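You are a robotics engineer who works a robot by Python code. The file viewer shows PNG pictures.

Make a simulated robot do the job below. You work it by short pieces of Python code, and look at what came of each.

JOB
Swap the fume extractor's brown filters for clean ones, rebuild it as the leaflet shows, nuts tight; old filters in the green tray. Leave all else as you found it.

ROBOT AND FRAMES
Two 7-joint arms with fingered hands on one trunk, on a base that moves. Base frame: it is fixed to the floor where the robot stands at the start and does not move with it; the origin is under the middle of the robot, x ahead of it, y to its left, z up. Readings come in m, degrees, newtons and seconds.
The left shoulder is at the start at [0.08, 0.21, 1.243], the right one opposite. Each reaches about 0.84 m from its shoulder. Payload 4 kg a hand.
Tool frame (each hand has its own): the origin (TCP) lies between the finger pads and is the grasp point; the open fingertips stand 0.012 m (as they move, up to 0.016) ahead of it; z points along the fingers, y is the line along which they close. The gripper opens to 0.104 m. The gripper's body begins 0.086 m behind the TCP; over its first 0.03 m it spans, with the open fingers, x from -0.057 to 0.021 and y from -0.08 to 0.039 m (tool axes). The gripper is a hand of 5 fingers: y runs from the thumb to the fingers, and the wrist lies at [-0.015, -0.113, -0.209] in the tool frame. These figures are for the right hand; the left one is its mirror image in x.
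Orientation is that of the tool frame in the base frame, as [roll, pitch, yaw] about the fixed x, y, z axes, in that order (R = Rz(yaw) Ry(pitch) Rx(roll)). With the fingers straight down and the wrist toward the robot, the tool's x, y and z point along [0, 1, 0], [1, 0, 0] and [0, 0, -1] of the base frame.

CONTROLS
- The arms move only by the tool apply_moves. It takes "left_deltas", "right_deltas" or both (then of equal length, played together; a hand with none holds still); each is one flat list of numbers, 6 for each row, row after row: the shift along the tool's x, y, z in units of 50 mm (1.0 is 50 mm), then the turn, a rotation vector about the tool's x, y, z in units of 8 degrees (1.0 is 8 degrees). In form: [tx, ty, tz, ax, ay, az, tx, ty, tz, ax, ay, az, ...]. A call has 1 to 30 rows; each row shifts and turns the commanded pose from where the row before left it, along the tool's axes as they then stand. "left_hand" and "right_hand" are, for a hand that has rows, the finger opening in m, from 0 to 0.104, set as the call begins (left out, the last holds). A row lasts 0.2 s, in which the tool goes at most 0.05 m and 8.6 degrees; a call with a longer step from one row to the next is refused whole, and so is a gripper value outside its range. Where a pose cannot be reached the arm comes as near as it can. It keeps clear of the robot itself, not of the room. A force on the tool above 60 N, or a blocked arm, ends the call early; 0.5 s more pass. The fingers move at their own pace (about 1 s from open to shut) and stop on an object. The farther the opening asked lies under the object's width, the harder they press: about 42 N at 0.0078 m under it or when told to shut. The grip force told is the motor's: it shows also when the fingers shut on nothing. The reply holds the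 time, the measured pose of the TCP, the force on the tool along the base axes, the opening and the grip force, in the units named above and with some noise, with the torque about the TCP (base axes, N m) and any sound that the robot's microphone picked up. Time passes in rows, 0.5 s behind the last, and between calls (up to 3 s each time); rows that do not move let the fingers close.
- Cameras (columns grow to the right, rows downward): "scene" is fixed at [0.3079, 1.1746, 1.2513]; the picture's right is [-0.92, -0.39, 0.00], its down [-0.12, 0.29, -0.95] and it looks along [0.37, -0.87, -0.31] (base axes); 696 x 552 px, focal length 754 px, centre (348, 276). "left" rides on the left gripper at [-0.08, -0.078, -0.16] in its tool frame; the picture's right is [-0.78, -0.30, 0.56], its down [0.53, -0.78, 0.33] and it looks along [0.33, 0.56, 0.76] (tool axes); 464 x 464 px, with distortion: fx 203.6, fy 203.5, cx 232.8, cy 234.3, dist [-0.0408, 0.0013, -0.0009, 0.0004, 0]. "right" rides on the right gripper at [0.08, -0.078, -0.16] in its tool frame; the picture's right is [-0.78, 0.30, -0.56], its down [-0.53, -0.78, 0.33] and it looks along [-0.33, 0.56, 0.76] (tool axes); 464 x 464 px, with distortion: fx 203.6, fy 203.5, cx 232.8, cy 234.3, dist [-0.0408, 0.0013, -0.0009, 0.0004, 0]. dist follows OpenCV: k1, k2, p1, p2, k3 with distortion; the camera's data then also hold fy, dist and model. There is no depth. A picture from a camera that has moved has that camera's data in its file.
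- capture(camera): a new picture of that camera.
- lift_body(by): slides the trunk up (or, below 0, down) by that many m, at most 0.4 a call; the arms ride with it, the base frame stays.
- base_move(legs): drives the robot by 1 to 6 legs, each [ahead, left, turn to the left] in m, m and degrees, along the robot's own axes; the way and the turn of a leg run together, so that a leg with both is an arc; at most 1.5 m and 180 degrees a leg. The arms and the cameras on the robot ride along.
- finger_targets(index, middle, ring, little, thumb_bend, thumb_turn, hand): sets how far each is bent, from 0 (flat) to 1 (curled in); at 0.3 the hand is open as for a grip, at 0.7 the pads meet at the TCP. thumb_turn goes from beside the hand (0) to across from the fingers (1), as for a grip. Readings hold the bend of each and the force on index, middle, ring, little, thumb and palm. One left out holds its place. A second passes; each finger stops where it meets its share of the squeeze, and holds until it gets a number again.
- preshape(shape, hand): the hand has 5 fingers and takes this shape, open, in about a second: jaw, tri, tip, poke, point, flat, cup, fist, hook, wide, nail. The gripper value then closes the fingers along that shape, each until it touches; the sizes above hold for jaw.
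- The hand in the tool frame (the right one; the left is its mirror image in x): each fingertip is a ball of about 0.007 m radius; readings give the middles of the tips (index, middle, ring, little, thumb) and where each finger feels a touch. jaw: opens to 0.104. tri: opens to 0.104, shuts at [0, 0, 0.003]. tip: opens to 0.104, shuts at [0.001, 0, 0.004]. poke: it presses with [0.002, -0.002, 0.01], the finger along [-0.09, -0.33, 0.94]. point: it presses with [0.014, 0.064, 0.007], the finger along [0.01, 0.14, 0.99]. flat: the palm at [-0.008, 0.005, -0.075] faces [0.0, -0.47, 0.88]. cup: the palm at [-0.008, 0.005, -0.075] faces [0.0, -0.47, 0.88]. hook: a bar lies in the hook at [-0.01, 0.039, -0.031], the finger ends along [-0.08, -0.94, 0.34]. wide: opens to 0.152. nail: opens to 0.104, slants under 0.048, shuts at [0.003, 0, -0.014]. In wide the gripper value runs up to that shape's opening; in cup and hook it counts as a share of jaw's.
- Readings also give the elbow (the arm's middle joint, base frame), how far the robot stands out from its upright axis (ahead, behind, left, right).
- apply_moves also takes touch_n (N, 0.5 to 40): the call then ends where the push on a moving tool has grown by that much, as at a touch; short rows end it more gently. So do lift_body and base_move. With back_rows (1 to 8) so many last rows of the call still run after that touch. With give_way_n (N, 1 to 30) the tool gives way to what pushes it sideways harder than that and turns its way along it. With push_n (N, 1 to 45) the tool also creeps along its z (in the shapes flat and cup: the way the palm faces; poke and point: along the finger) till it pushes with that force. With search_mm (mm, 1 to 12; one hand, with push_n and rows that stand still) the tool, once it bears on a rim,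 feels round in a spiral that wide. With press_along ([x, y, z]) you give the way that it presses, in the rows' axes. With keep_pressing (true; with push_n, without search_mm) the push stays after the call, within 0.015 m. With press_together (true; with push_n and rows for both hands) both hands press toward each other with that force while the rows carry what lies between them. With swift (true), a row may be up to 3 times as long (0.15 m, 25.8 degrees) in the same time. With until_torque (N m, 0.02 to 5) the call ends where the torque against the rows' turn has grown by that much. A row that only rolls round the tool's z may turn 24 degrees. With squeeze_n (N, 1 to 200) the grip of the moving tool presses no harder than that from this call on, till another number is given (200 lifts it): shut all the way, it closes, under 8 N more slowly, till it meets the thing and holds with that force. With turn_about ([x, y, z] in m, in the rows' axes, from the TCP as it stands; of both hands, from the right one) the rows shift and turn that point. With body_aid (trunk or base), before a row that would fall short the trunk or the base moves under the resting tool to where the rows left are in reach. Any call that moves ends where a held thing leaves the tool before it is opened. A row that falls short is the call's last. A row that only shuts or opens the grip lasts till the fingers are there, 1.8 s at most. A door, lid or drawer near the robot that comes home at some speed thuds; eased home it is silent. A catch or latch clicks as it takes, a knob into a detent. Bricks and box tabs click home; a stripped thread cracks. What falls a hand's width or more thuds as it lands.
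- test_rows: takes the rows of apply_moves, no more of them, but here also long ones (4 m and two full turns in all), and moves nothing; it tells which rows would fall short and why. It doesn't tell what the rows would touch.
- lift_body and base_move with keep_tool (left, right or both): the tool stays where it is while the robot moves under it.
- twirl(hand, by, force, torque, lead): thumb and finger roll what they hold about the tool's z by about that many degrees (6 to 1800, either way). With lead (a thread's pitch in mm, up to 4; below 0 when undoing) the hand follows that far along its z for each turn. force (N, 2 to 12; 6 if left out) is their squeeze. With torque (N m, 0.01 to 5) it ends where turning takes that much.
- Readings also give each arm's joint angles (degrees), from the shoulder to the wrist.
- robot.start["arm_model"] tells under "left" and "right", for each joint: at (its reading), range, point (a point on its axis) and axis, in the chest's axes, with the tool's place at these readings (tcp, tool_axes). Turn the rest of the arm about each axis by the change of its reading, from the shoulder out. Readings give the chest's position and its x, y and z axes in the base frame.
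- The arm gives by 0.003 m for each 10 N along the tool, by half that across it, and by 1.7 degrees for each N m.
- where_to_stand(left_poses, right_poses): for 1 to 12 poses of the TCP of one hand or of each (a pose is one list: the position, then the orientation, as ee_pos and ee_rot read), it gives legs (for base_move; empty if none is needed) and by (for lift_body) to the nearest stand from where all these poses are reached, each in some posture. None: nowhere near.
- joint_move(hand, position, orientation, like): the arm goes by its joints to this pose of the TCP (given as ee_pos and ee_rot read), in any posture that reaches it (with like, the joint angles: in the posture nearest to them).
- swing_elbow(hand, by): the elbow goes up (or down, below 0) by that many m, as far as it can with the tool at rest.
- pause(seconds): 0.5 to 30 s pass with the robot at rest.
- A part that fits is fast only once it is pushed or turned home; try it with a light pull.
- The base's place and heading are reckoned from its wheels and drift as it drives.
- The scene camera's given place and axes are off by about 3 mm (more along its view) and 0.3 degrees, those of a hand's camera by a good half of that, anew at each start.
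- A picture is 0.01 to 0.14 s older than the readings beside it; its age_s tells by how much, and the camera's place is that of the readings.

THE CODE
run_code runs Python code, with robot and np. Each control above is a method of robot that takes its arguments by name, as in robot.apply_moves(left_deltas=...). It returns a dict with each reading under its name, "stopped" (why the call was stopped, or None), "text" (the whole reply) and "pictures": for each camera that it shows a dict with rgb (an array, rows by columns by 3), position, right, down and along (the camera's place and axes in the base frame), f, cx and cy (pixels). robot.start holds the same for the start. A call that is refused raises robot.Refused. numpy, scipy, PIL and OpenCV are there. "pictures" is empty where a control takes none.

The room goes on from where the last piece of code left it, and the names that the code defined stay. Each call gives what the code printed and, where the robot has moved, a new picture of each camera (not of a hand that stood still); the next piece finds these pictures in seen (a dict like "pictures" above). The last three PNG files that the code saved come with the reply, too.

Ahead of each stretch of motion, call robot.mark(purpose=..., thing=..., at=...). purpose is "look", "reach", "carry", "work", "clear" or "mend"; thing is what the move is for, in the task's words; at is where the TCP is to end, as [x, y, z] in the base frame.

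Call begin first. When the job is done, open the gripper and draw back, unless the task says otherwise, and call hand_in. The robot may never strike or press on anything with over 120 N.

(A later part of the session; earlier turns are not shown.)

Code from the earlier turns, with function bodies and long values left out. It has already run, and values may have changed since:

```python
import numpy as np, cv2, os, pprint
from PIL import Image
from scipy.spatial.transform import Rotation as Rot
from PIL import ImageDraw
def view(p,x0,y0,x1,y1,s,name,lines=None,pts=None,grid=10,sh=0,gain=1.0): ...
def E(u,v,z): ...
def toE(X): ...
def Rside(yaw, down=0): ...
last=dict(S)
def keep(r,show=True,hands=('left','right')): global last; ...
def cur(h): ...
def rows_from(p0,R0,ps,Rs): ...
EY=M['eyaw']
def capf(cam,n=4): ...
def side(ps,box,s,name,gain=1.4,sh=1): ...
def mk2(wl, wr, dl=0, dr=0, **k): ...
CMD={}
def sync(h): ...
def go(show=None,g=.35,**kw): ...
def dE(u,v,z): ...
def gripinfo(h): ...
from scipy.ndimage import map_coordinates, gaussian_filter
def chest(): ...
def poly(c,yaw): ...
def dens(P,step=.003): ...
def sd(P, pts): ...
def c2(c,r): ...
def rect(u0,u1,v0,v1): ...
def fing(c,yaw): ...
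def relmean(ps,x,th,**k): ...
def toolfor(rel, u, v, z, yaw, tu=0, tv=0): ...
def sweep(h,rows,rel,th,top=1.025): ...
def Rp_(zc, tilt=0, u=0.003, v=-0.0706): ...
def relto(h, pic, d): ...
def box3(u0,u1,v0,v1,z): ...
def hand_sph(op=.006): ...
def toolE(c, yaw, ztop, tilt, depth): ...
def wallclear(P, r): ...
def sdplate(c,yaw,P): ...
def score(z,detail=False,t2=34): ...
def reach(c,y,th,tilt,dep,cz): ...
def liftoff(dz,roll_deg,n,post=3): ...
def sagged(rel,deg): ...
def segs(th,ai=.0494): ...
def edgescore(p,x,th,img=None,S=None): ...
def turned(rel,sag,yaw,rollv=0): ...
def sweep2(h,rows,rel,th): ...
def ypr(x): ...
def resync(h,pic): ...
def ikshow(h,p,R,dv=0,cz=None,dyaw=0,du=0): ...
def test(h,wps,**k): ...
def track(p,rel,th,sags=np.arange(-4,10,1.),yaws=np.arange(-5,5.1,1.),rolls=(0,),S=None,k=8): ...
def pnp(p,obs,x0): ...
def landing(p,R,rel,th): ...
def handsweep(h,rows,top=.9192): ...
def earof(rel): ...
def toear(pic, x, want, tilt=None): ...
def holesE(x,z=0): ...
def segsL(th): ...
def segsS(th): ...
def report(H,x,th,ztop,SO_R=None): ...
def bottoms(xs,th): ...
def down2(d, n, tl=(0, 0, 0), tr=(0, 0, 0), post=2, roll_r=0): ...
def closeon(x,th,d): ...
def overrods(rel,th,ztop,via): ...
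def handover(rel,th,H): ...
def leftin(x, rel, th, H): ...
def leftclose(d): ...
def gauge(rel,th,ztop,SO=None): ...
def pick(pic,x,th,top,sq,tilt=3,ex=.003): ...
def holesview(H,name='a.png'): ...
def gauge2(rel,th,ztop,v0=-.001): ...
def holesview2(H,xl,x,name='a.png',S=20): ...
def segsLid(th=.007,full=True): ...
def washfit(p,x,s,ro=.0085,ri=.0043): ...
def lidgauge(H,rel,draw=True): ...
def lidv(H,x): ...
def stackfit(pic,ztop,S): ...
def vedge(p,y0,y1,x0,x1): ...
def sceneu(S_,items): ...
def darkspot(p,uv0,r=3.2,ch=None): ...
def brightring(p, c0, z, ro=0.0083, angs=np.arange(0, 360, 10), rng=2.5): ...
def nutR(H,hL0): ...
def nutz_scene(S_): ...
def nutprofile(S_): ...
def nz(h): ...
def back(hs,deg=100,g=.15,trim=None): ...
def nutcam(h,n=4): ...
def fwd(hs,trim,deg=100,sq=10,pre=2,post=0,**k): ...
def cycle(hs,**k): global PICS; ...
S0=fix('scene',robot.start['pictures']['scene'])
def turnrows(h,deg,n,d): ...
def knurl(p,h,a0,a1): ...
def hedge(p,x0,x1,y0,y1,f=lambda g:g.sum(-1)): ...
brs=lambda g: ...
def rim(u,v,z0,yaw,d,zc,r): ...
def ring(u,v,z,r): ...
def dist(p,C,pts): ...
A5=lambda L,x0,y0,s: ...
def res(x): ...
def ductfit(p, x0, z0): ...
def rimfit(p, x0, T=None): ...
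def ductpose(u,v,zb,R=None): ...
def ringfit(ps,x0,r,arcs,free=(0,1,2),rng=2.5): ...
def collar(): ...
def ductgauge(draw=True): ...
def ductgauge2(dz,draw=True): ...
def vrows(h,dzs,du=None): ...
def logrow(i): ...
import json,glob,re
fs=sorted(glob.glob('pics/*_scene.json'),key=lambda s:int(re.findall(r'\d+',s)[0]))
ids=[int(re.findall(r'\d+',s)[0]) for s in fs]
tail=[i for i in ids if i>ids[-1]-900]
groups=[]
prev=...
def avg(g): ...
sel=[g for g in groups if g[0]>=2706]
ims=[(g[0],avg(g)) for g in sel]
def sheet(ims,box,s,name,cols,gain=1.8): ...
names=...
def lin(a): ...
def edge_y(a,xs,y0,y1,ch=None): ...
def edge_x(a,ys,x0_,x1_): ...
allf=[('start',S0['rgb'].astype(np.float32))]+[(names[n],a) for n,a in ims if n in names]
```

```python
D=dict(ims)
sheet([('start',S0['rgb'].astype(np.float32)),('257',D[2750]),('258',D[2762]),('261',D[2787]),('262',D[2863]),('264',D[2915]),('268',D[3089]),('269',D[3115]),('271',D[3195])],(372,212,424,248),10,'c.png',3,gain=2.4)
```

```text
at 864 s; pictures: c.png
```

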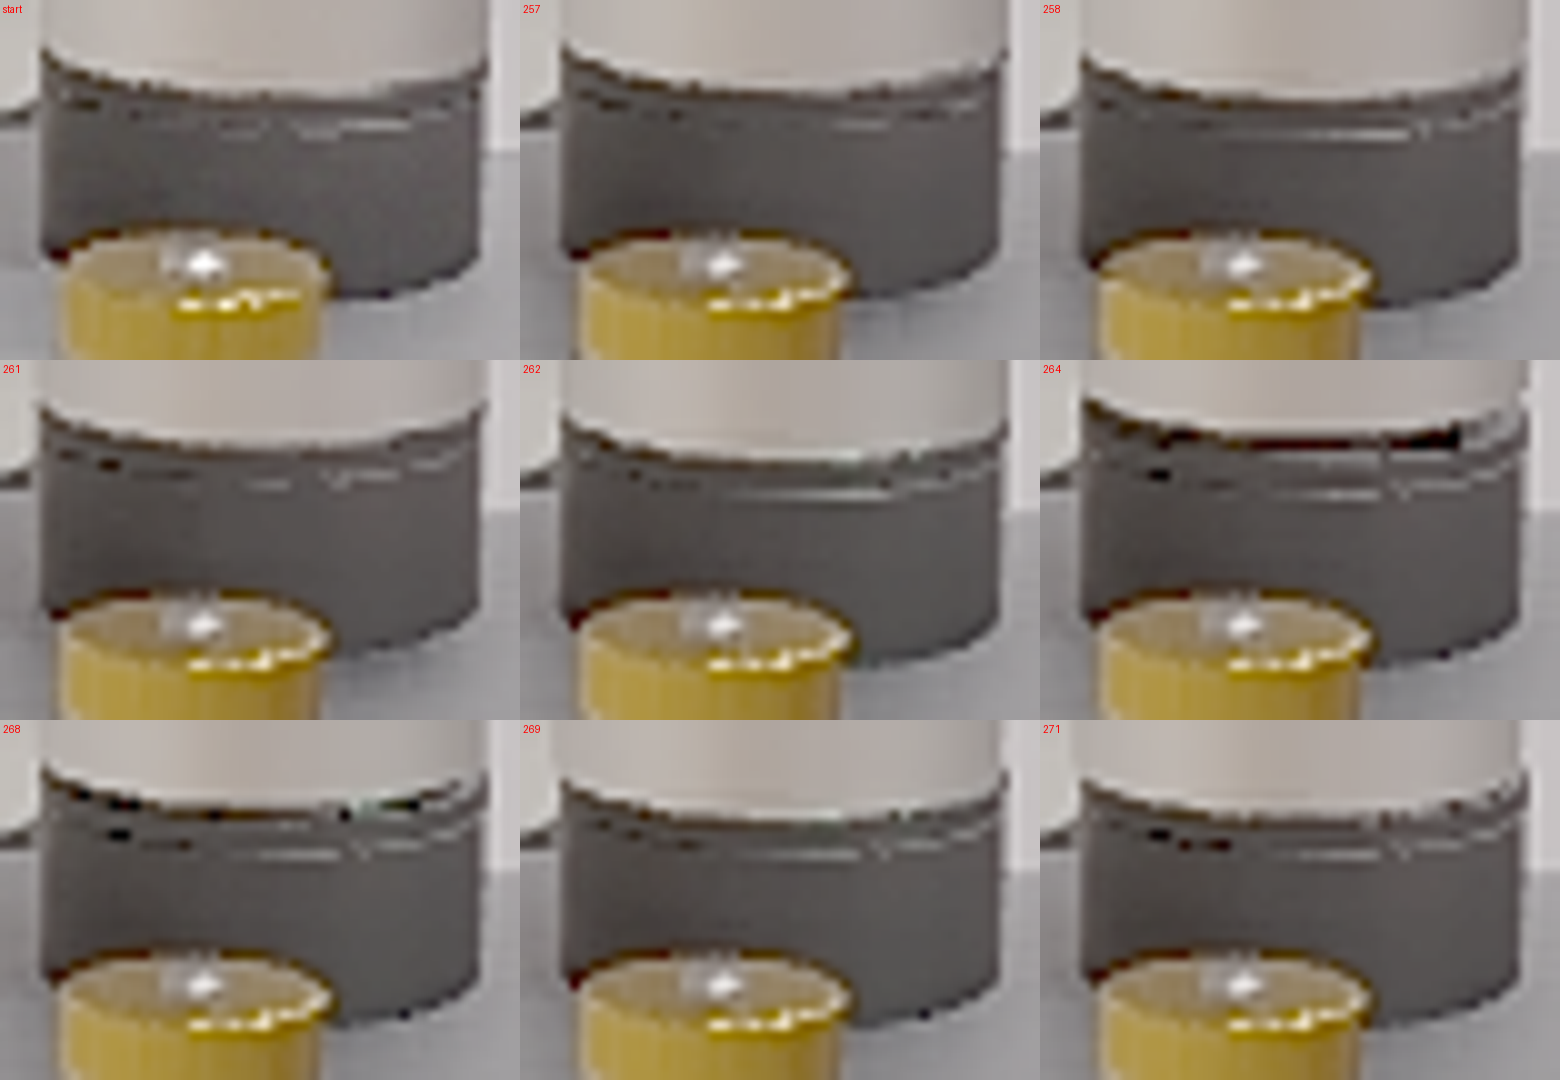

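```python
def pivot_rows(h,pivot,rv_E,shift_E,n):
    # turn the hand about a point by a rotation vector (deg, bench axes) and shift it, in n eased rows
    p0,R0=cur(h);rv=np.radians(dE(*rv_E));sh=dE(*shift_E);k=np.arange(n)+.5;v=np.minimum(1,np.minimum(k,n-k)/1.2);s=np.cumsum(v)/v.sum()
    Qs=[Rot.from_rotvec(rv*x).as_matrix() for x in s]
    return rows_from(p0,R0,[pivot+Q@(p0-pivot)+sh*x for Q,x in zip(Qs,s)],[Q@R0 for Q in Qs])
piv=E(0,0,1.034)
# top toward -u: negative turn about +v ; top toward +v: negative turn about +u
rows=pivot_rows('left',piv,(-.45,-1.7,4.0),(-.0002,.0002,-.0012),4)+vrows('left',[-.0008,-.0008,-.0008,-.0008])
robot.mark(purpose='mend',thing='tube and hood upright onto the collar',at=[float(x) for x in E(-.0055,-.0022,1.150)])
r=go(left_deltas=rows+[0.]*18,touch_n=4)
gripinfo('left')
ductgauge()
def nom():
    a=capf('scene',16)['rgb'].astype(np.float32)
    print('collar R %.2f (fast 419.68)'%edge_x(a,(229,235),414,424),'tube bottom %.2f (fast ~220.9, on the hard seat 221.5)'%edge_y(a,(392,402),212,224),'hood bottom %.2f'%edge_y(a,(392,402),158,172,lambda a:(a[...,1]-a[...,0])/(a.sum(2)+10)))
    return a
A273=nom()
```

```text
t 866.1 stopped: stopped in row 8 (left hand): the force on the tool changed by as much as was asked; the commanded pose now lies on the row's line, as far along as the tool got
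  left E [-0.0058 -0.0019  1.1509] rot [179.5, -2.5, 18.9] F [-0.3, -0.2, -1.0] T [-0.03, -0.03, -0.02] w 0.0375 g 28.6
     q [31.2, 84.9, -100.4, 99.3, 104.1, -47.9, -39.5] elbow [-0.1665  0.3681  1.405 ] ff [16.5, 14.7, 0.0, 0.1, 27.8, 0.0]
  > left joints allow a turn about the tool's z of: [150.0, -20.0]
  > stops so far: 1, the hardest at 72 N
  > stopped in row 8 (left hand): the force on the tool changed by as much as was asked; the commanded pose now lies on the row's line, as far along as the tool got
left_touch: [[-0.0062, 0.0208, 0.004], [0.0077, 0.023, 0.0035], -, -, [0.0038, -0.0313, 0.0026]]
[[-0.0065, 0.0241, 0.0045], [0.0088, 0.027, 0.003], [0.0252, -0.0038, -0.0642], [0.0373, -0.0054, -0.0711], [0.0018, -0.0346, 0.0028]]
Fmean E [-0.42 -0.47 -1.84] w 0.0375 g 28.6 [16.5, 14.7, 0.0, 0.1, 27.8, 0.0]
cam offset [2.4 1.8 0. ] collar top [-0.27 -0.18 -0.52] hood bottom [-0.76  1.66 -0.17] 0.10315056128722563 0.204115250539382
collar R 419.67 (fast 419.68) tube bottom 221.06 (fast ~220.9, on the hard seat 221.5) hood bottom 166.20
at 866 s; pictures: scene, left, d.png, c.png
```

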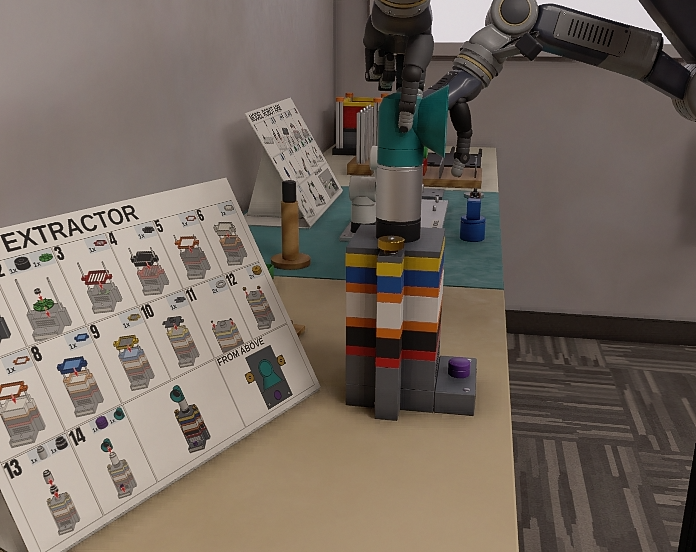

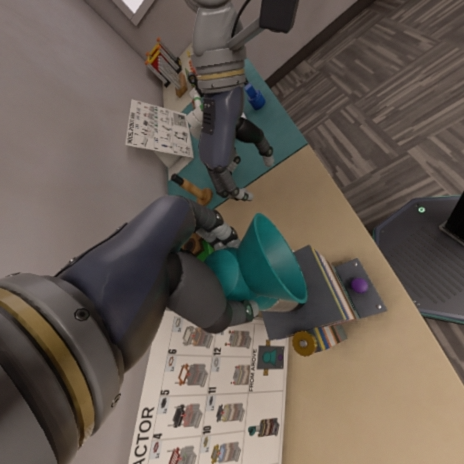

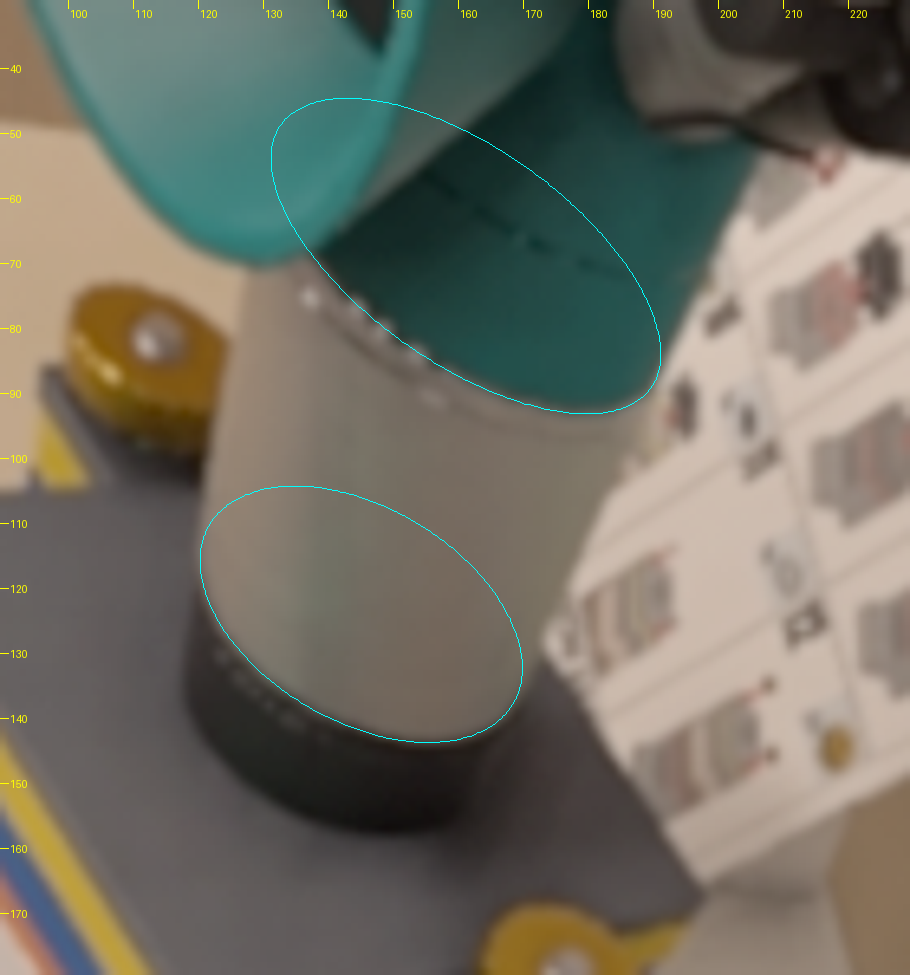

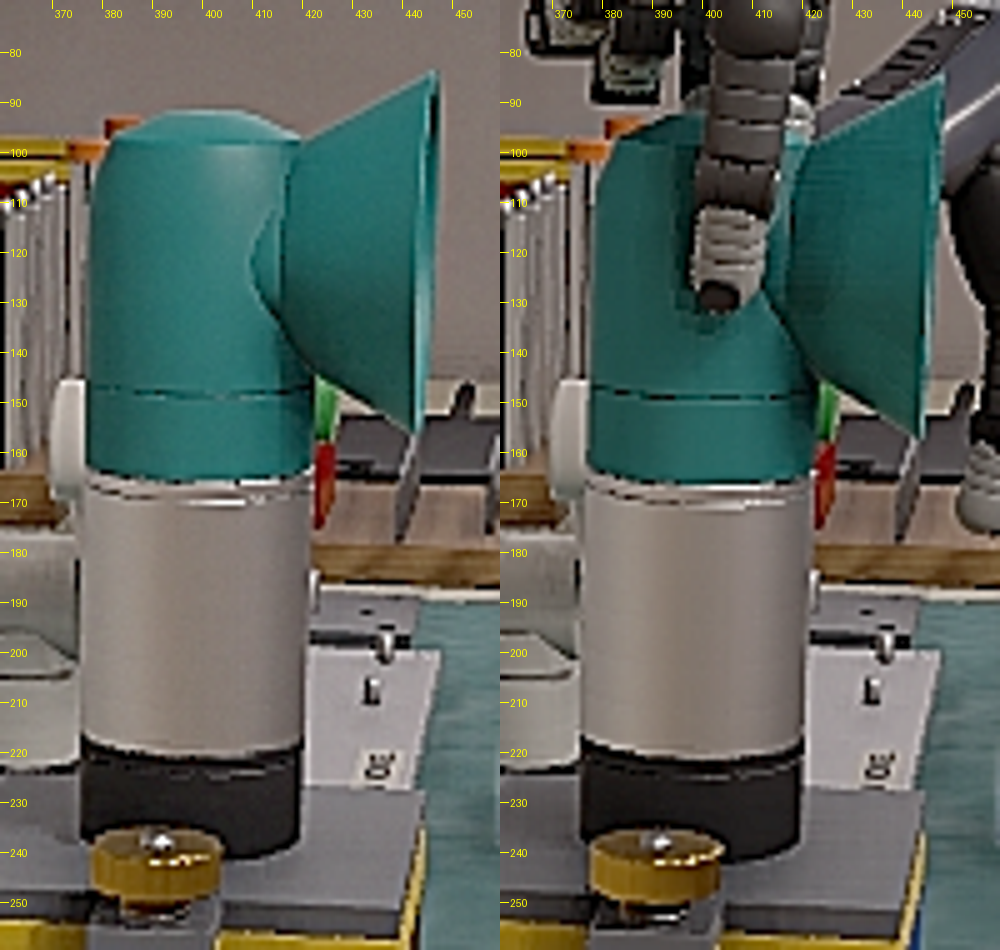

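```python
robot.mark(purpose='work',thing='press the tube home on the collar',at=[float(x) for x in E(-.0048,-.0032,1.150)])
rows=pivot_rows('left',E(0,0,1.033),(.6,.4,-1.5),(0,0,-.0042),5)
r=go(left_deltas=rows+[0.]*30)
gripinfo('left')
ductgauge(False);A274=nom()
```

```text
t 868.4 stopped: None
  left E [-0.0047 -0.0031  1.1503] rot [-179.6, -2.4, 17.4] F [-0.1, 0.9, 8.1] T [-0.01, 0.03, 0.03] w 0.0379 g 28.0
     q [30.0, 84.8, -100.1, 98.1, 104.5, -49.2, -40.8] elbow [-0.164   0.3612  1.4067] ff [16.2, 14.4, 0.1, 0.0, 28.9, 0.2]
  > left joints allow a turn about the tool's z of: [150.0, -20.0]
  > stops so far: 1, the hardest at 72 N
    left measured-commanded mm [ 0.3078 -0.0748  3.5881] deg [ 0.33 -0.15  0.04]
left_touch: [[-0.0057, 0.0197, 0.004], [0.0064, 0.0221, 0.0021], -, -, [0.0021, -0.0312, 0.003]]
[[-0.0065, 0.0241, 0.0045], [0.0078, 0.0263, 0.0036], [0.0252, -0.0038, -0.0642], [0.0373, -0.0054, -0.0711], [0.0013, -0.0355, 0.0033]]
Fmean E [0.98 0.87 7.93] w 0.0379 g 28.0 [16.2, 14.4, 0.1, 0.0, 28.9, 0.2]
cam offset [2.3 1.6 0. ] collar top [-0.33 -0.22 -0.74] hood bottom [-0.22  0.83 -0.47] 0.18388682150947988 0.3005743581748135
collar R 419.67 (fast 419.68) tube bottom 221.39 (fast ~220.9, on the hard seat 221.5) hood bottom 166.26
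at 868 s; pictures: scene
```

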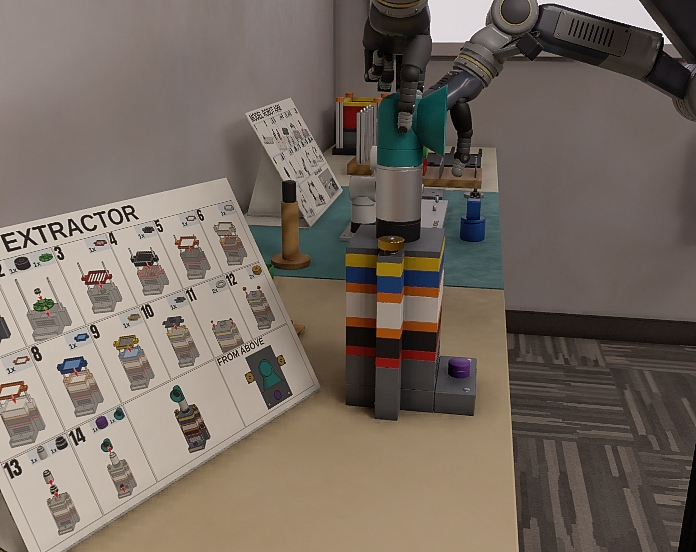

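```python
rows=vrows('left',[-.0004,-.0008],du=dE(.0006,.0005,0))+vrows('left',[-.001,-.001,-.0005])
r=go(left_deltas=rows+[0.]*36)
gripinfo('left')
ductgauge(False);A275=nom()
```

```text
t 870.7 stopped: None
  left E [-0.0049 -0.003   1.15  ] rot [-179.6, -2.6, 17.5] F [1.1, 0.2, 12.1] T [0.0, -0.01, 0.03] w 0.0381 g 28.1
     q [30.2, 84.6, -100.1, 98.1, 104.4, -49.1, -40.9] elbow [-0.1637  0.3636  1.4043] ff [16.5, 15.6, 0.1, 0.0, 29.2, 0.0]
  > left joints allow a turn about the tool's z of: [150.0, -20.0]
  > stops so far: 1, the hardest at 72 N
    left measured-commanded mm [-0.5634 -0.3943  5.7354] deg [ 0.27 -0.29  0.12]
left_touch: [[-0.0053, 0.0196, 0.0041], [0.0071, 0.023, 0.0029], -, -, [0.0028, -0.0311, 0.0028]]
[[-0.0065, 0.0241, 0.0045], [0.0084, 0.0271, 0.0023], [0.0252, -0.0038, -0.0642], [0.0373, -0.0054, -0.0711], [0.0016, -0.0358, 0.003]]
Fmean E [ 0.92  0.04 11.89] w 0.0381 g 28.1 [16.5, 15.6, 0.1, 0.0, 29.2, 0.0]
cam offset [2.4 1.6 0. ] collar top [-0.3  -0.28 -0.79] hood bottom [-0.35  0.79 -0.39] 0.10715228972968523 0.30559698158768656
collar R 419.69 (fast 419.68) tube bottom 221.38 (fast ~220.9, on the hard seat 221.5) hood bottom 166.27
at 871 s; pictures: scene
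```

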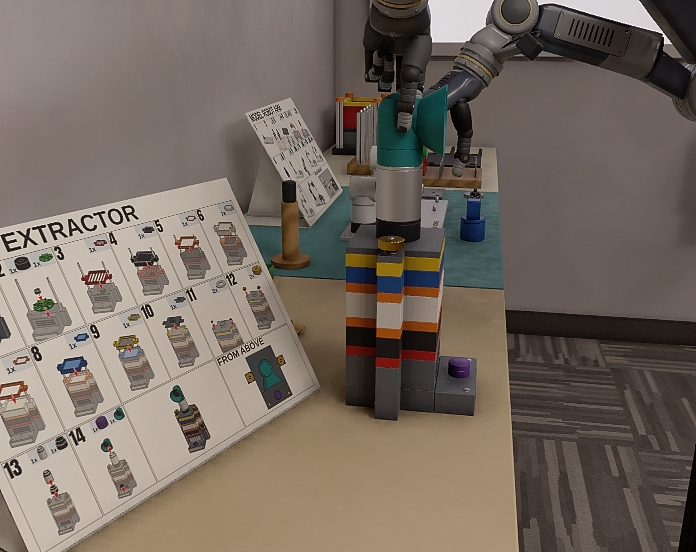

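```python
rows=vrows('left',[-.0008,-.0012,-.0012,-.0012,-.0008],du=dE(.0006,0,0))
r=go(left_deltas=rows+[0.]*30)
gripinfo('left')
ductgauge(False);A276=nom()
```

```text
t 872.8 stopped: None
  left E [-0.004  -0.0025  1.1484] rot [-179.9, -2.7, 17.7] F [-0.6, 2.8, 21.5] T [0.13, 0.03, 0.09] w 0.0383 g 27.9
     q [30.0, 84.4, -100.1, 97.8, 104.2, -49.1, -41.0] elbow [-0.1673  0.3659  1.4036] ff [12.2, 16.1, 0.0, 0.0, 30.1, 0.0]
  > left joints allow a turn about the tool's z of: [150.0, -20.0]
  > stops so far: 1, the hardest at 72 N
    left measured-commanded mm [-0.0097  0.2599  7.3303] deg [-0.08 -0.37  0.27]
left_touch: [[-0.0067, 0.02, 0.0043], [0.0081, 0.023, 0.0027], -, -, [0.0018, -0.0307, 0.0032]]
[[-0.0088, 0.0228, 0.0041], [0.0084, 0.0271, 0.0023], [0.0252, -0.0038, -0.0642], [0.0373, -0.0054, -0.0711], [0.0016, -0.0358, 0.003]]
Fmean E [-0.05  1.72 20.98] w 0.0383 g 27.9 [12.2, 16.1, 0.0, 0.0, 30.1, 0.0]
cam offset [2.3 2.5 0. ] collar top [-0.09 -0.31 -0.78] hood bottom [-1.06  0.89 -0.46] 0.10325817725446651 0.3869220610259244
collar R 419.73 (fast 419.68) tube bottom 221.35 (fast ~220.9, on the hard seat 221.5) hood bottom 166.23
at 873 s; pictures: scene
```

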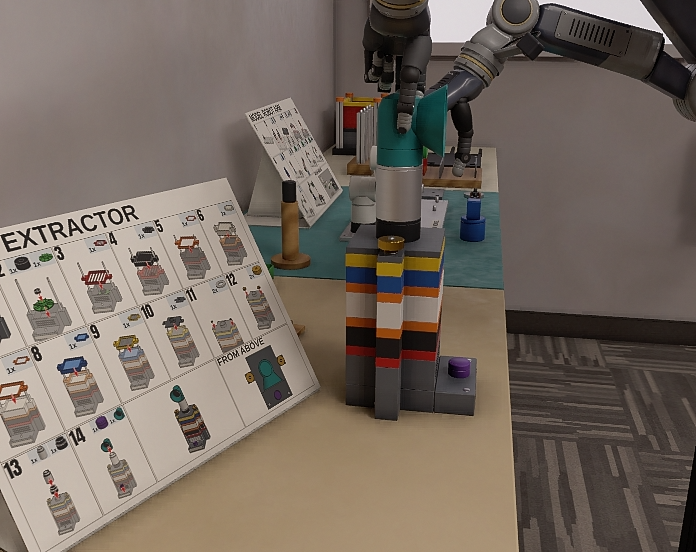

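```python
robot.mark(purpose='work',thing='ease the press off the duct',at=[float(x) for x in E(-.0042,-.0028,1.150)])
rows=vrows('left',[.001,.002,.002,.002,.0015,.001,.0006],du=dE(-.0002,0,0))
r=go(left_deltas=rows+[0.]*36)
gripinfo('left')
ductgauge(False);A277=nom()
```

```text
t 875.5 stopped: None
  left E [-0.0032 -0.0022  1.1489] rot [-179.7, -2.4, 17.3] F [0.4, -1.3, 0.9] T [-0.03, -0.03, -0.02] w 0.0373 g 28.0
     q [30.2, 84.4, -99.7, 97.9, 104.4, -49.8, -41.1] elbow [-0.1638  0.362   1.4036] ff [12.1, 15.0, 0.1, 0.0, 26.7, 0.0]
  > left joints allow a turn about the tool's z of: [150.0, -20.0]
  > heard: pop
  > stops so far: 1, the hardest at 72 N
    left measured-commanded mm [ 0.9256  0.4202 -4.836 ] deg [ 0.05  0.1  -0.22]
left_touch: [[-0.0075, 0.0199, 0.0041], [0.0072, 0.0231, 0.0037], -, -, [0.0016, -0.0309, 0.0032]]
[[-0.0088, 0.0228, 0.0041], [0.0078, 0.0268, 0.0037], [0.0252, -0.0038, -0.0642], [0.0373, -0.0054, -0.0711], [0.002, -0.035, 0.002]]
Fmean E [-0.29 -0.06  1.19] w 0.0373 g 28.0 [12.1, 15.0, 0.1, 0.0, 26.7, 0.0]
cam offset [3.2 0.3 0. ] collar top [-0.01 -0.18 -0.91] hood bottom [ 0.02  0.69 -0.42] 0.18971175869078394 0.21286264946427202
collar R 419.60 (fast 419.68) tube bottom 221.57 (fast ~220.9, on the hard seat 221.5) hood bottom 166.38
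at 876 s; pictures: scene
```

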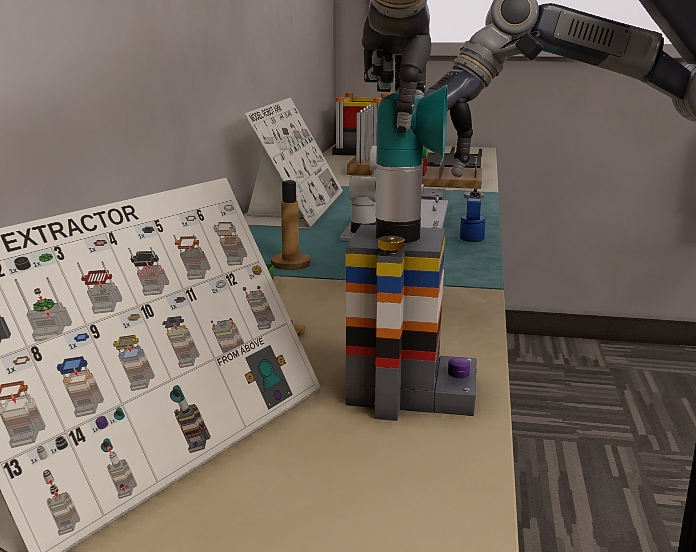

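```python
r=robot.pause(seconds=4.0);keep(r,hands=('left',));gripinfo('left')
ductgauge(False);A278=nom()
sheet([('273',A273),('274',A274),('275',A275),('276',A276),('277',A277),('278',A278)],(372,212,424,248),10,'c.png',3,gain=2.4)
sheet([('start',S0['rgb'].astype(np.float32)),('274',A274),('275',A275),('276',A276),('277',A277),('278',A278)],(372,140,424,176),10,'d.png',3,gain=1.3)
```

```text
t 879.5 stopped: None
  left E [-0.0032 -0.0022  1.1491] rot [-179.7, -2.4, 17.3] F [0.1, -0.3, 2.0] T [-0.1, -0.02, 0.0] w 0.0373 g 27.5
     q [30.2, 84.4, -99.7, 97.9, 104.4, -49.8, -41.1] elbow [-0.163   0.3632  1.4085] ff [12.2, 15.2, 0.1, 0.0, 26.8, 0.1]
  > heard: snap
  > stops so far: 1, the hardest at 72 N
left_touch: [[-0.0068, 0.0198, 0.0039], [0.008, 0.0235, 0.0045], -, -, [0.0023, -0.0312, 0.0027]]
[[-0.0088, 0.0228, 0.0041], [0.0078, 0.0268, 0.0037], [0.0252, -0.0038, -0.0642], [0.0373, -0.0054, -0.0711], [0.002, -0.035, 0.002]]
Fmean E [-0.25  0.03  1.79] w 0.0373 g 27.5 [12.2, 15.2, 0.1, 0.0, 26.8, 0.1]
cam offset [3.2 0.2 0. ] collar top [-0.04 -0.23 -0.79] hood bottom [-0.16  0.78 -0.53] 0.18906607356366933 0.307767122446282
collar R 419.69 (fast 419.68) tube bottom 221.48 (fast ~220.9, on the hard seat 221.5) hood bottom 166.30
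at 880 s; pictures: scene, c.png, d.png
```

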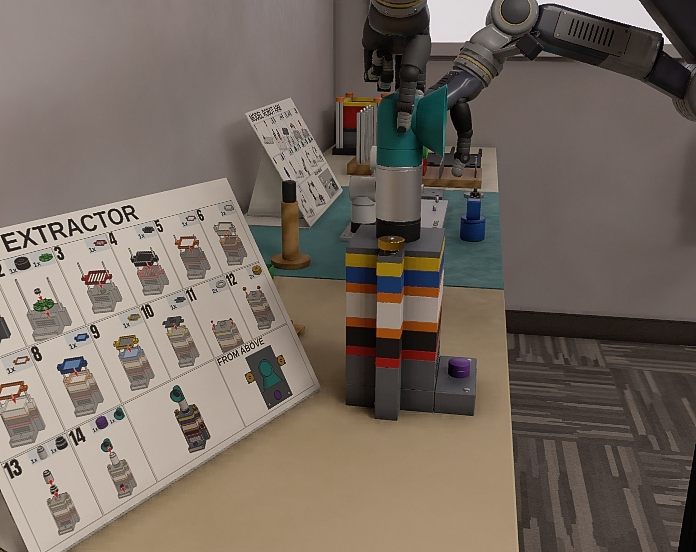

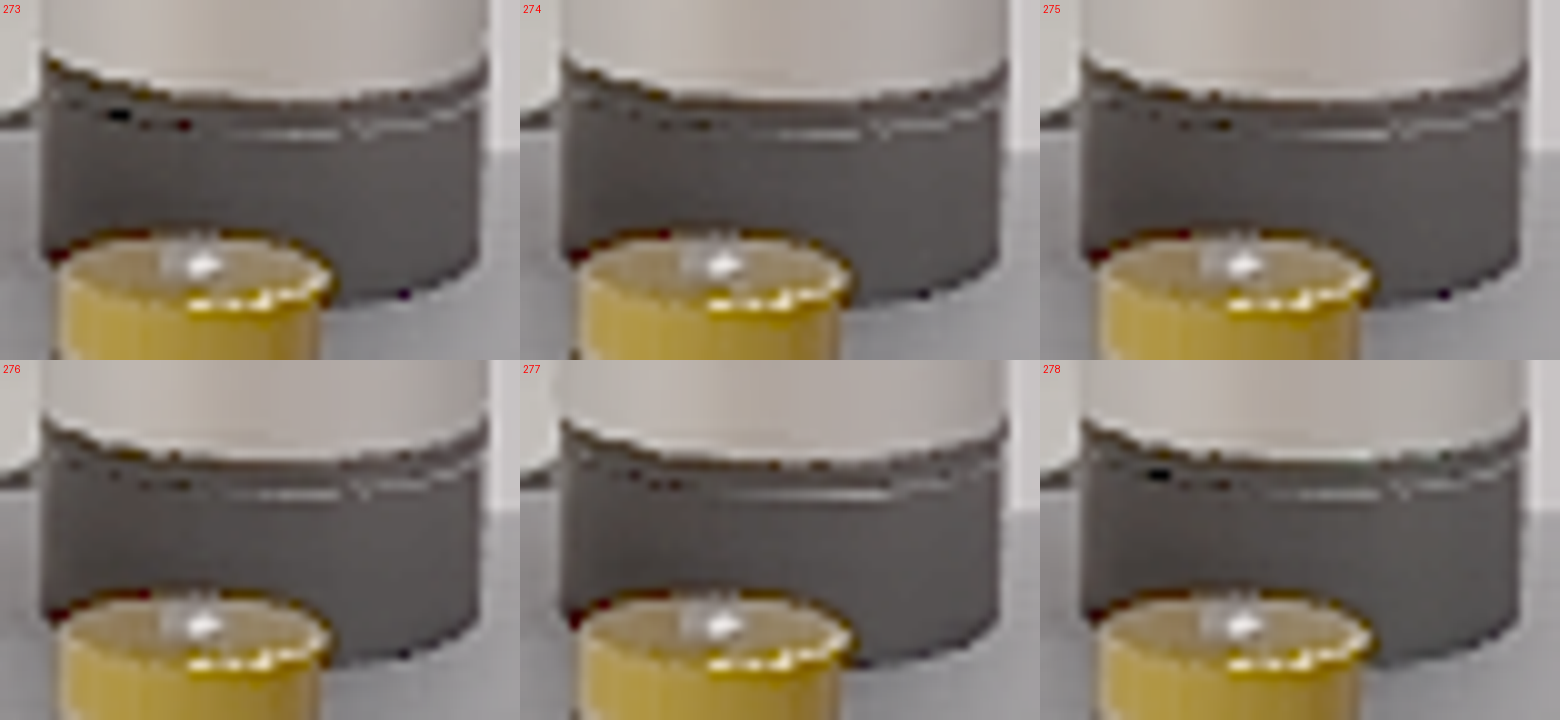

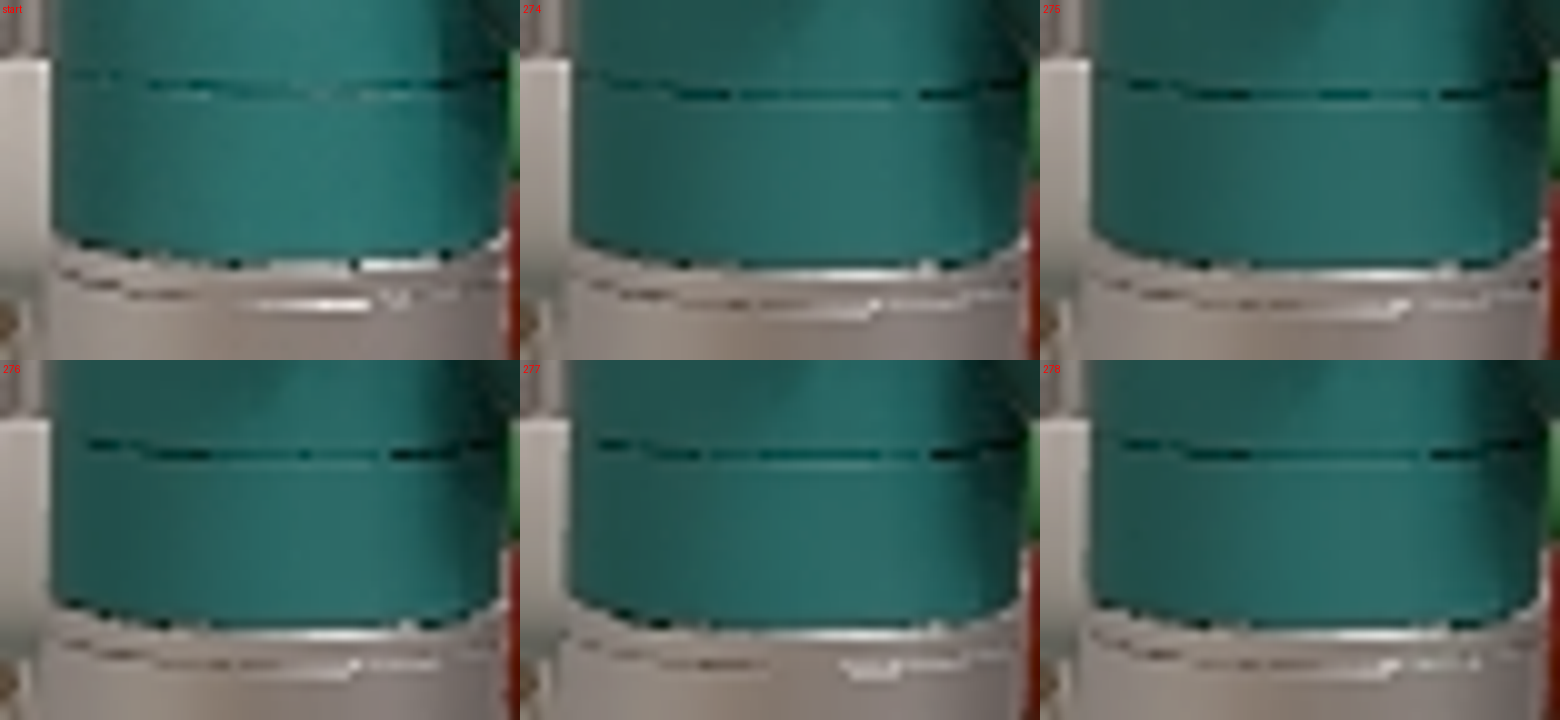

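```python
print(EY,toE(last['chest position']) if 'chest position' in last else None)
print(last['right_fingertips'],last['right_joint angles'])
```

```text
12.911817830572277 [-0.3872 -0.0826  1.4309]
[[0.0092, 0.0318, 0.0036], [-0.0081, 0.0321, 0.0035], [-0.0246, -0.0076, -0.0558], [-0.0376, -0.0078, -0.062], [-0.0005, -0.0332, 0.0027]] [16.9, -25.9, -6.9, 131.0, 13.1, -71.4, -26.1]
at 880 s; pictures: none, as the robot has not moved
```

```python
def obst(Pe):
    u,v,z=Pe.T;rr=np.hypot(u,v)
    def cyl(r,R,z0,z1):
        a=r-R;b=np.maximum(z0-z,z-z1);return np.where((a<0)&(b<0),np.maximum(a,b),np.hypot(np.maximum(a,0),np.maximum(b,0)))
    d={'hood':cyl(rr,.027,1.098,1.173),'tube':cyl(rr,.027,1.006,1.098),'nut':cyl(np.hypot(u,v+.069),.0145,1.0,1.028),'lid':z-1.006}
    pts=np.vstack([[[-dd,r_*np.cos(a),1.147+r_*np.sin(a)] for a in np.radians(np.arange(0,360,6))] for dd,r_ in zip(np.linspace(.02,.053,10),np.linspace(.024,.042,10))])
    d['cone']=np.linalg.norm(Pe[:,None]-pts[None],axis=2).min(1)
    return d
def sidepose(yaw,down,zg,back=0):
    R=Rside(yaw,down);return E(0,.0003,zg)-R@np.array([0,-.002,.003+back]),R
for yaw in (-20,0,15,30):
  for down in (20,30,40):
    for zg in (1.062,1.072):
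        p,R=sidepose(yaw,down,zg);S=np.vstack([hand_sph(.024),[[.015,-.04,-.1,.02],[.0,.0,-.1,.025],[-.04,.02,-.1,.02],[.08,-.078,-.16,.03]]])
        Pe=np.array([toE(p+R@s[:3]) for s in S]);d=obst(Pe)
        print(yaw,down,zg,{k:round(float((x-S[:,3]).min())*1e3) for k,x in d.items()})
```

```text
-20 20 1.062 {'hood': 21, 'tube': 7, 'nut': 0, 'lid': 22, 'cone': 19}
-20 20 1.072 {'hood': 18, 'tube': 7, 'nut': 10, 'lid': 32, 'cone': 11}
-20 30 1.062 {'hood': 16, 'tube': 7, 'nut': 10, 'lid': 32, 'cone': 7}
-20 30 1.072 {'hood': 16, 'tube': 7, 'nut': 20, 'lid': 42, 'cone': 1}
-20 40 1.062 {'hood': 11, 'tube': 7, 'nut': 20, 'lid': 41, 'cone': -8}
-20 40 1.072 {'hood': 11, 'tube': 7, 'nut': 30, 'lid': 51, 'cone': -11}
0 20 1.062 {'hood': 21, 'tube': 7, 'nut': 3, 'lid': 22, 'cone': 29}
0 20 1.072 {'hood': 18, 'tube': 7, 'nut': 11, 'lid': 32, 'cone': 20}
0 30 1.062 {'hood': 16, 'tube': 7, 'nut': 10, 'lid': 32, 'cone': 22}
0 30 1.072 {'hood': 15, 'tube': 7, 'nut': 20, 'lid': 42, 'cone': 14}
0 40 1.062 {'hood': 11, 'tube': 7, 'nut': 20, 'lid': 41, 'cone': 11}
0 40 1.072 {'hood': 11, 'tube': 7, 'nut': 30, 'lid': 51, 'cone': 7}
15 20 1.062 {'hood': 21, 'tube': 7, 'nut': 5, 'lid': 22, 'cone': 34}
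15 20 1.072 {'hood': 18, 'tube': 7, 'nut': 15, 'lid': 32, 'cone': 25}
15 30 1.062 {'hood': 16, 'tube': 7, 'nut': 15, 'lid': 32, 'cone': 30}
15 30 1.072 {'hood': 15, 'tube': 7, 'nut': 25, 'lid': 42, 'cone': 22}
15 40 1.062 {'hood': 11, 'tube': 7, 'nut': 25, 'lid': 41, 'cone': 25}
15 40 1.072 {'hood': 11, 'tube': 7, 'nut': 34, 'lid': 51, 'cone': 18}
30 20 1.062 {'hood': 21, 'tube': 7, 'nut': 10, 'lid': 22, 'cone': 40}
30 20 1.072 {'hood': 18, 'tube': 7, 'nut': 18, 'lid': 32, 'cone': 31}
30 30 1.062 {'hood': 16, 'tube': 7, 'nut': 18, 'lid': 32, 'cone': 37}
30 30 1.072 {'hood': 15, 'tube': 7, 'nut': 28, 'lid': 42, 'cone': 29}
30 40 1.062 {'hood': 11, 'tube': 7, 'nut': 28, 'lid': 41, 'cone': 34}
30 40 1.072 {'hood': 11, 'tube': 7, 'nut': 38, 'lid': 51, 'cone': 27}
at 880 s; pictures: none, as the robot has not moved
```

```python
sync('right')
for yaw in (-20,0,15,30):
  for down in (20,30,40):
    print(yaw,down,end=' ');test('right',[sidepose(yaw,down,1.068,.075),sidepose(yaw,down,1.068)],blend=.02)
```

```text
-20 20 16 every row is in reach
-20 30 15 every row is in reach
-20 40 14 every row is in reach
0 20 15 every row is in reach
0 30 13 every row is in reach
0 40 12 every row is in reach
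15 20 14 every row is in reach
15 30 13 every row is in reach
15 40 11 every row is in reach
30 20 14 every row is in reach
30 30 13 every row is in reach
30 40 11 every row is in reach
at 880 s; pictures: scene
```

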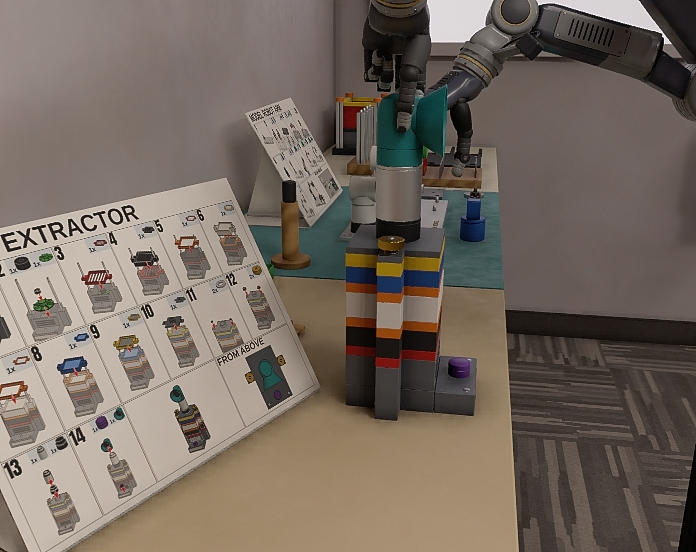

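```python
sync('left');sync('right')
pL,RL=CMD['left'];eL=toE(pL)
wl=[(E(eL[0],eL[1]+.001,1.225),RL),(E(-.13,.19,1.235),Rot.from_euler('z',15,degrees=True).as_matrix()@RL)]
wr=[sidepose(15,30,1.068,.055)]
kw=mk2(wl,wr,dl=3,dr=1,vmax=.035,blend=.02)
print(len(kw['left_deltas'])//6,robot.test_rows(**kw)['text'].split('\n')[:3])
```

```text
14 ['every row is in reach', 'left fingertips at the last pose, as now bent (base frame): [[0.43, 0.45, 1.23], [0.447, 0.456, 1.231], [0.442, 0.49, 1.3], [0.452, 0.497, 1.307], [0.408, 0.505, 1.232]]', 'right fingertips at the last pose, as now bent (base frame): [[0.646, 0.298, 1.104], [0.65, 0.29, 1.089], [0.644, 0.219, 1.104], [0.648, 0.208, 1.097], [0.591, 0.263, 1.096]]']
at 880 s; pictures: scene
```

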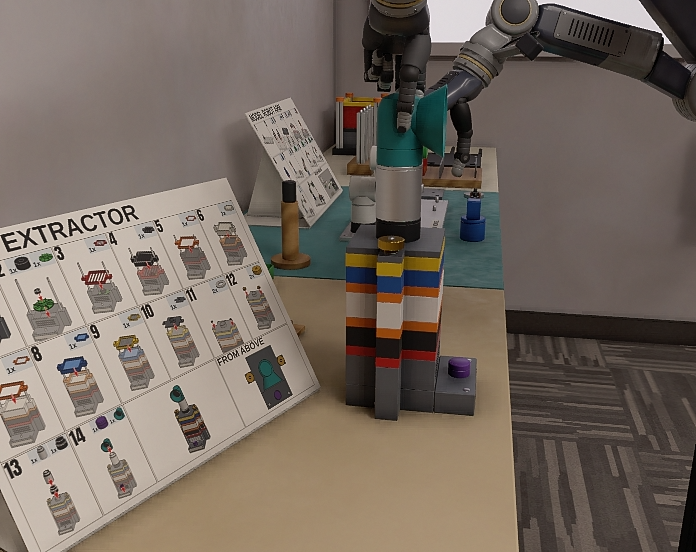

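```python
robot.mark(purpose='reach',thing='the tube, to press it home directly',at=[float(x) for x in wr[0][0]])
r=go(left_hand=.08,right_hand=.084,**kw)
A279=nom()
PR=capf('right',8);view(PR,0,0,464,464,2.2,'d.png',gain=1.3,lines=[ring(0,.0003,1.0325,.027),ring(0,.0003,1.097,.027)],pts=[cur('right')[0]])
side([S0,capf('scene',8)],(350,60,470,270),4.5,'c.png',gain=1.3)
```

```text
t 884.4 stopped: None
  left E [-0.13    0.1912  1.2323] rot [-179.9, -2.0, 32.5] F [0.0, -1.0, 0.1] T [-0.02, 0.01, -0.01] w 0.079 g 0.0
     q [84.9, 90.1, -87.3, 121.8, 118.9, -67.0, -53.7] elbow [-0.4313  0.4323  1.4325] ff [0.0, 0.1, 0.0, 0.0, 0.0, 0.0]
  right E [ 0.015  -0.048   1.0978] rot [180.0, -60.0, 117.9] F [1.4, -0.2, -0.6] T [0.0, 0.0, 0.02] w 0.0845 g 0.1
     q [25.4, -12.4, -10.6, 107.2, 60.3, -69.4, -3.8] elbow [-0.3425 -0.2545  1.1458] ff [0.1, 0.1, 0.0, 0.0, 0.1, 0.0]
  > left joints allow a turn about the tool's z of: [170.0, -40.0]
  > right joints allow a turn about the tool's z of: [150.0, -180.0]
  > stops so far: 1, the hardest at 72 N
    left measured-commanded mm [ 0.0167  1.1979 -2.7   ] deg [-0.38  0.23  0.19]
    right measured-commanded mm [ 0.1123 -0.2554  0.8   ] deg [-0.   -0.   -0.01]
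collar R 419.68 (fast 419.68) tube bottom 221.51 (fast ~220.9, on the hard seat 221.5) hood bottom 166.34
at 884 s; pictures: scene, right, left, d.png, c.png
```

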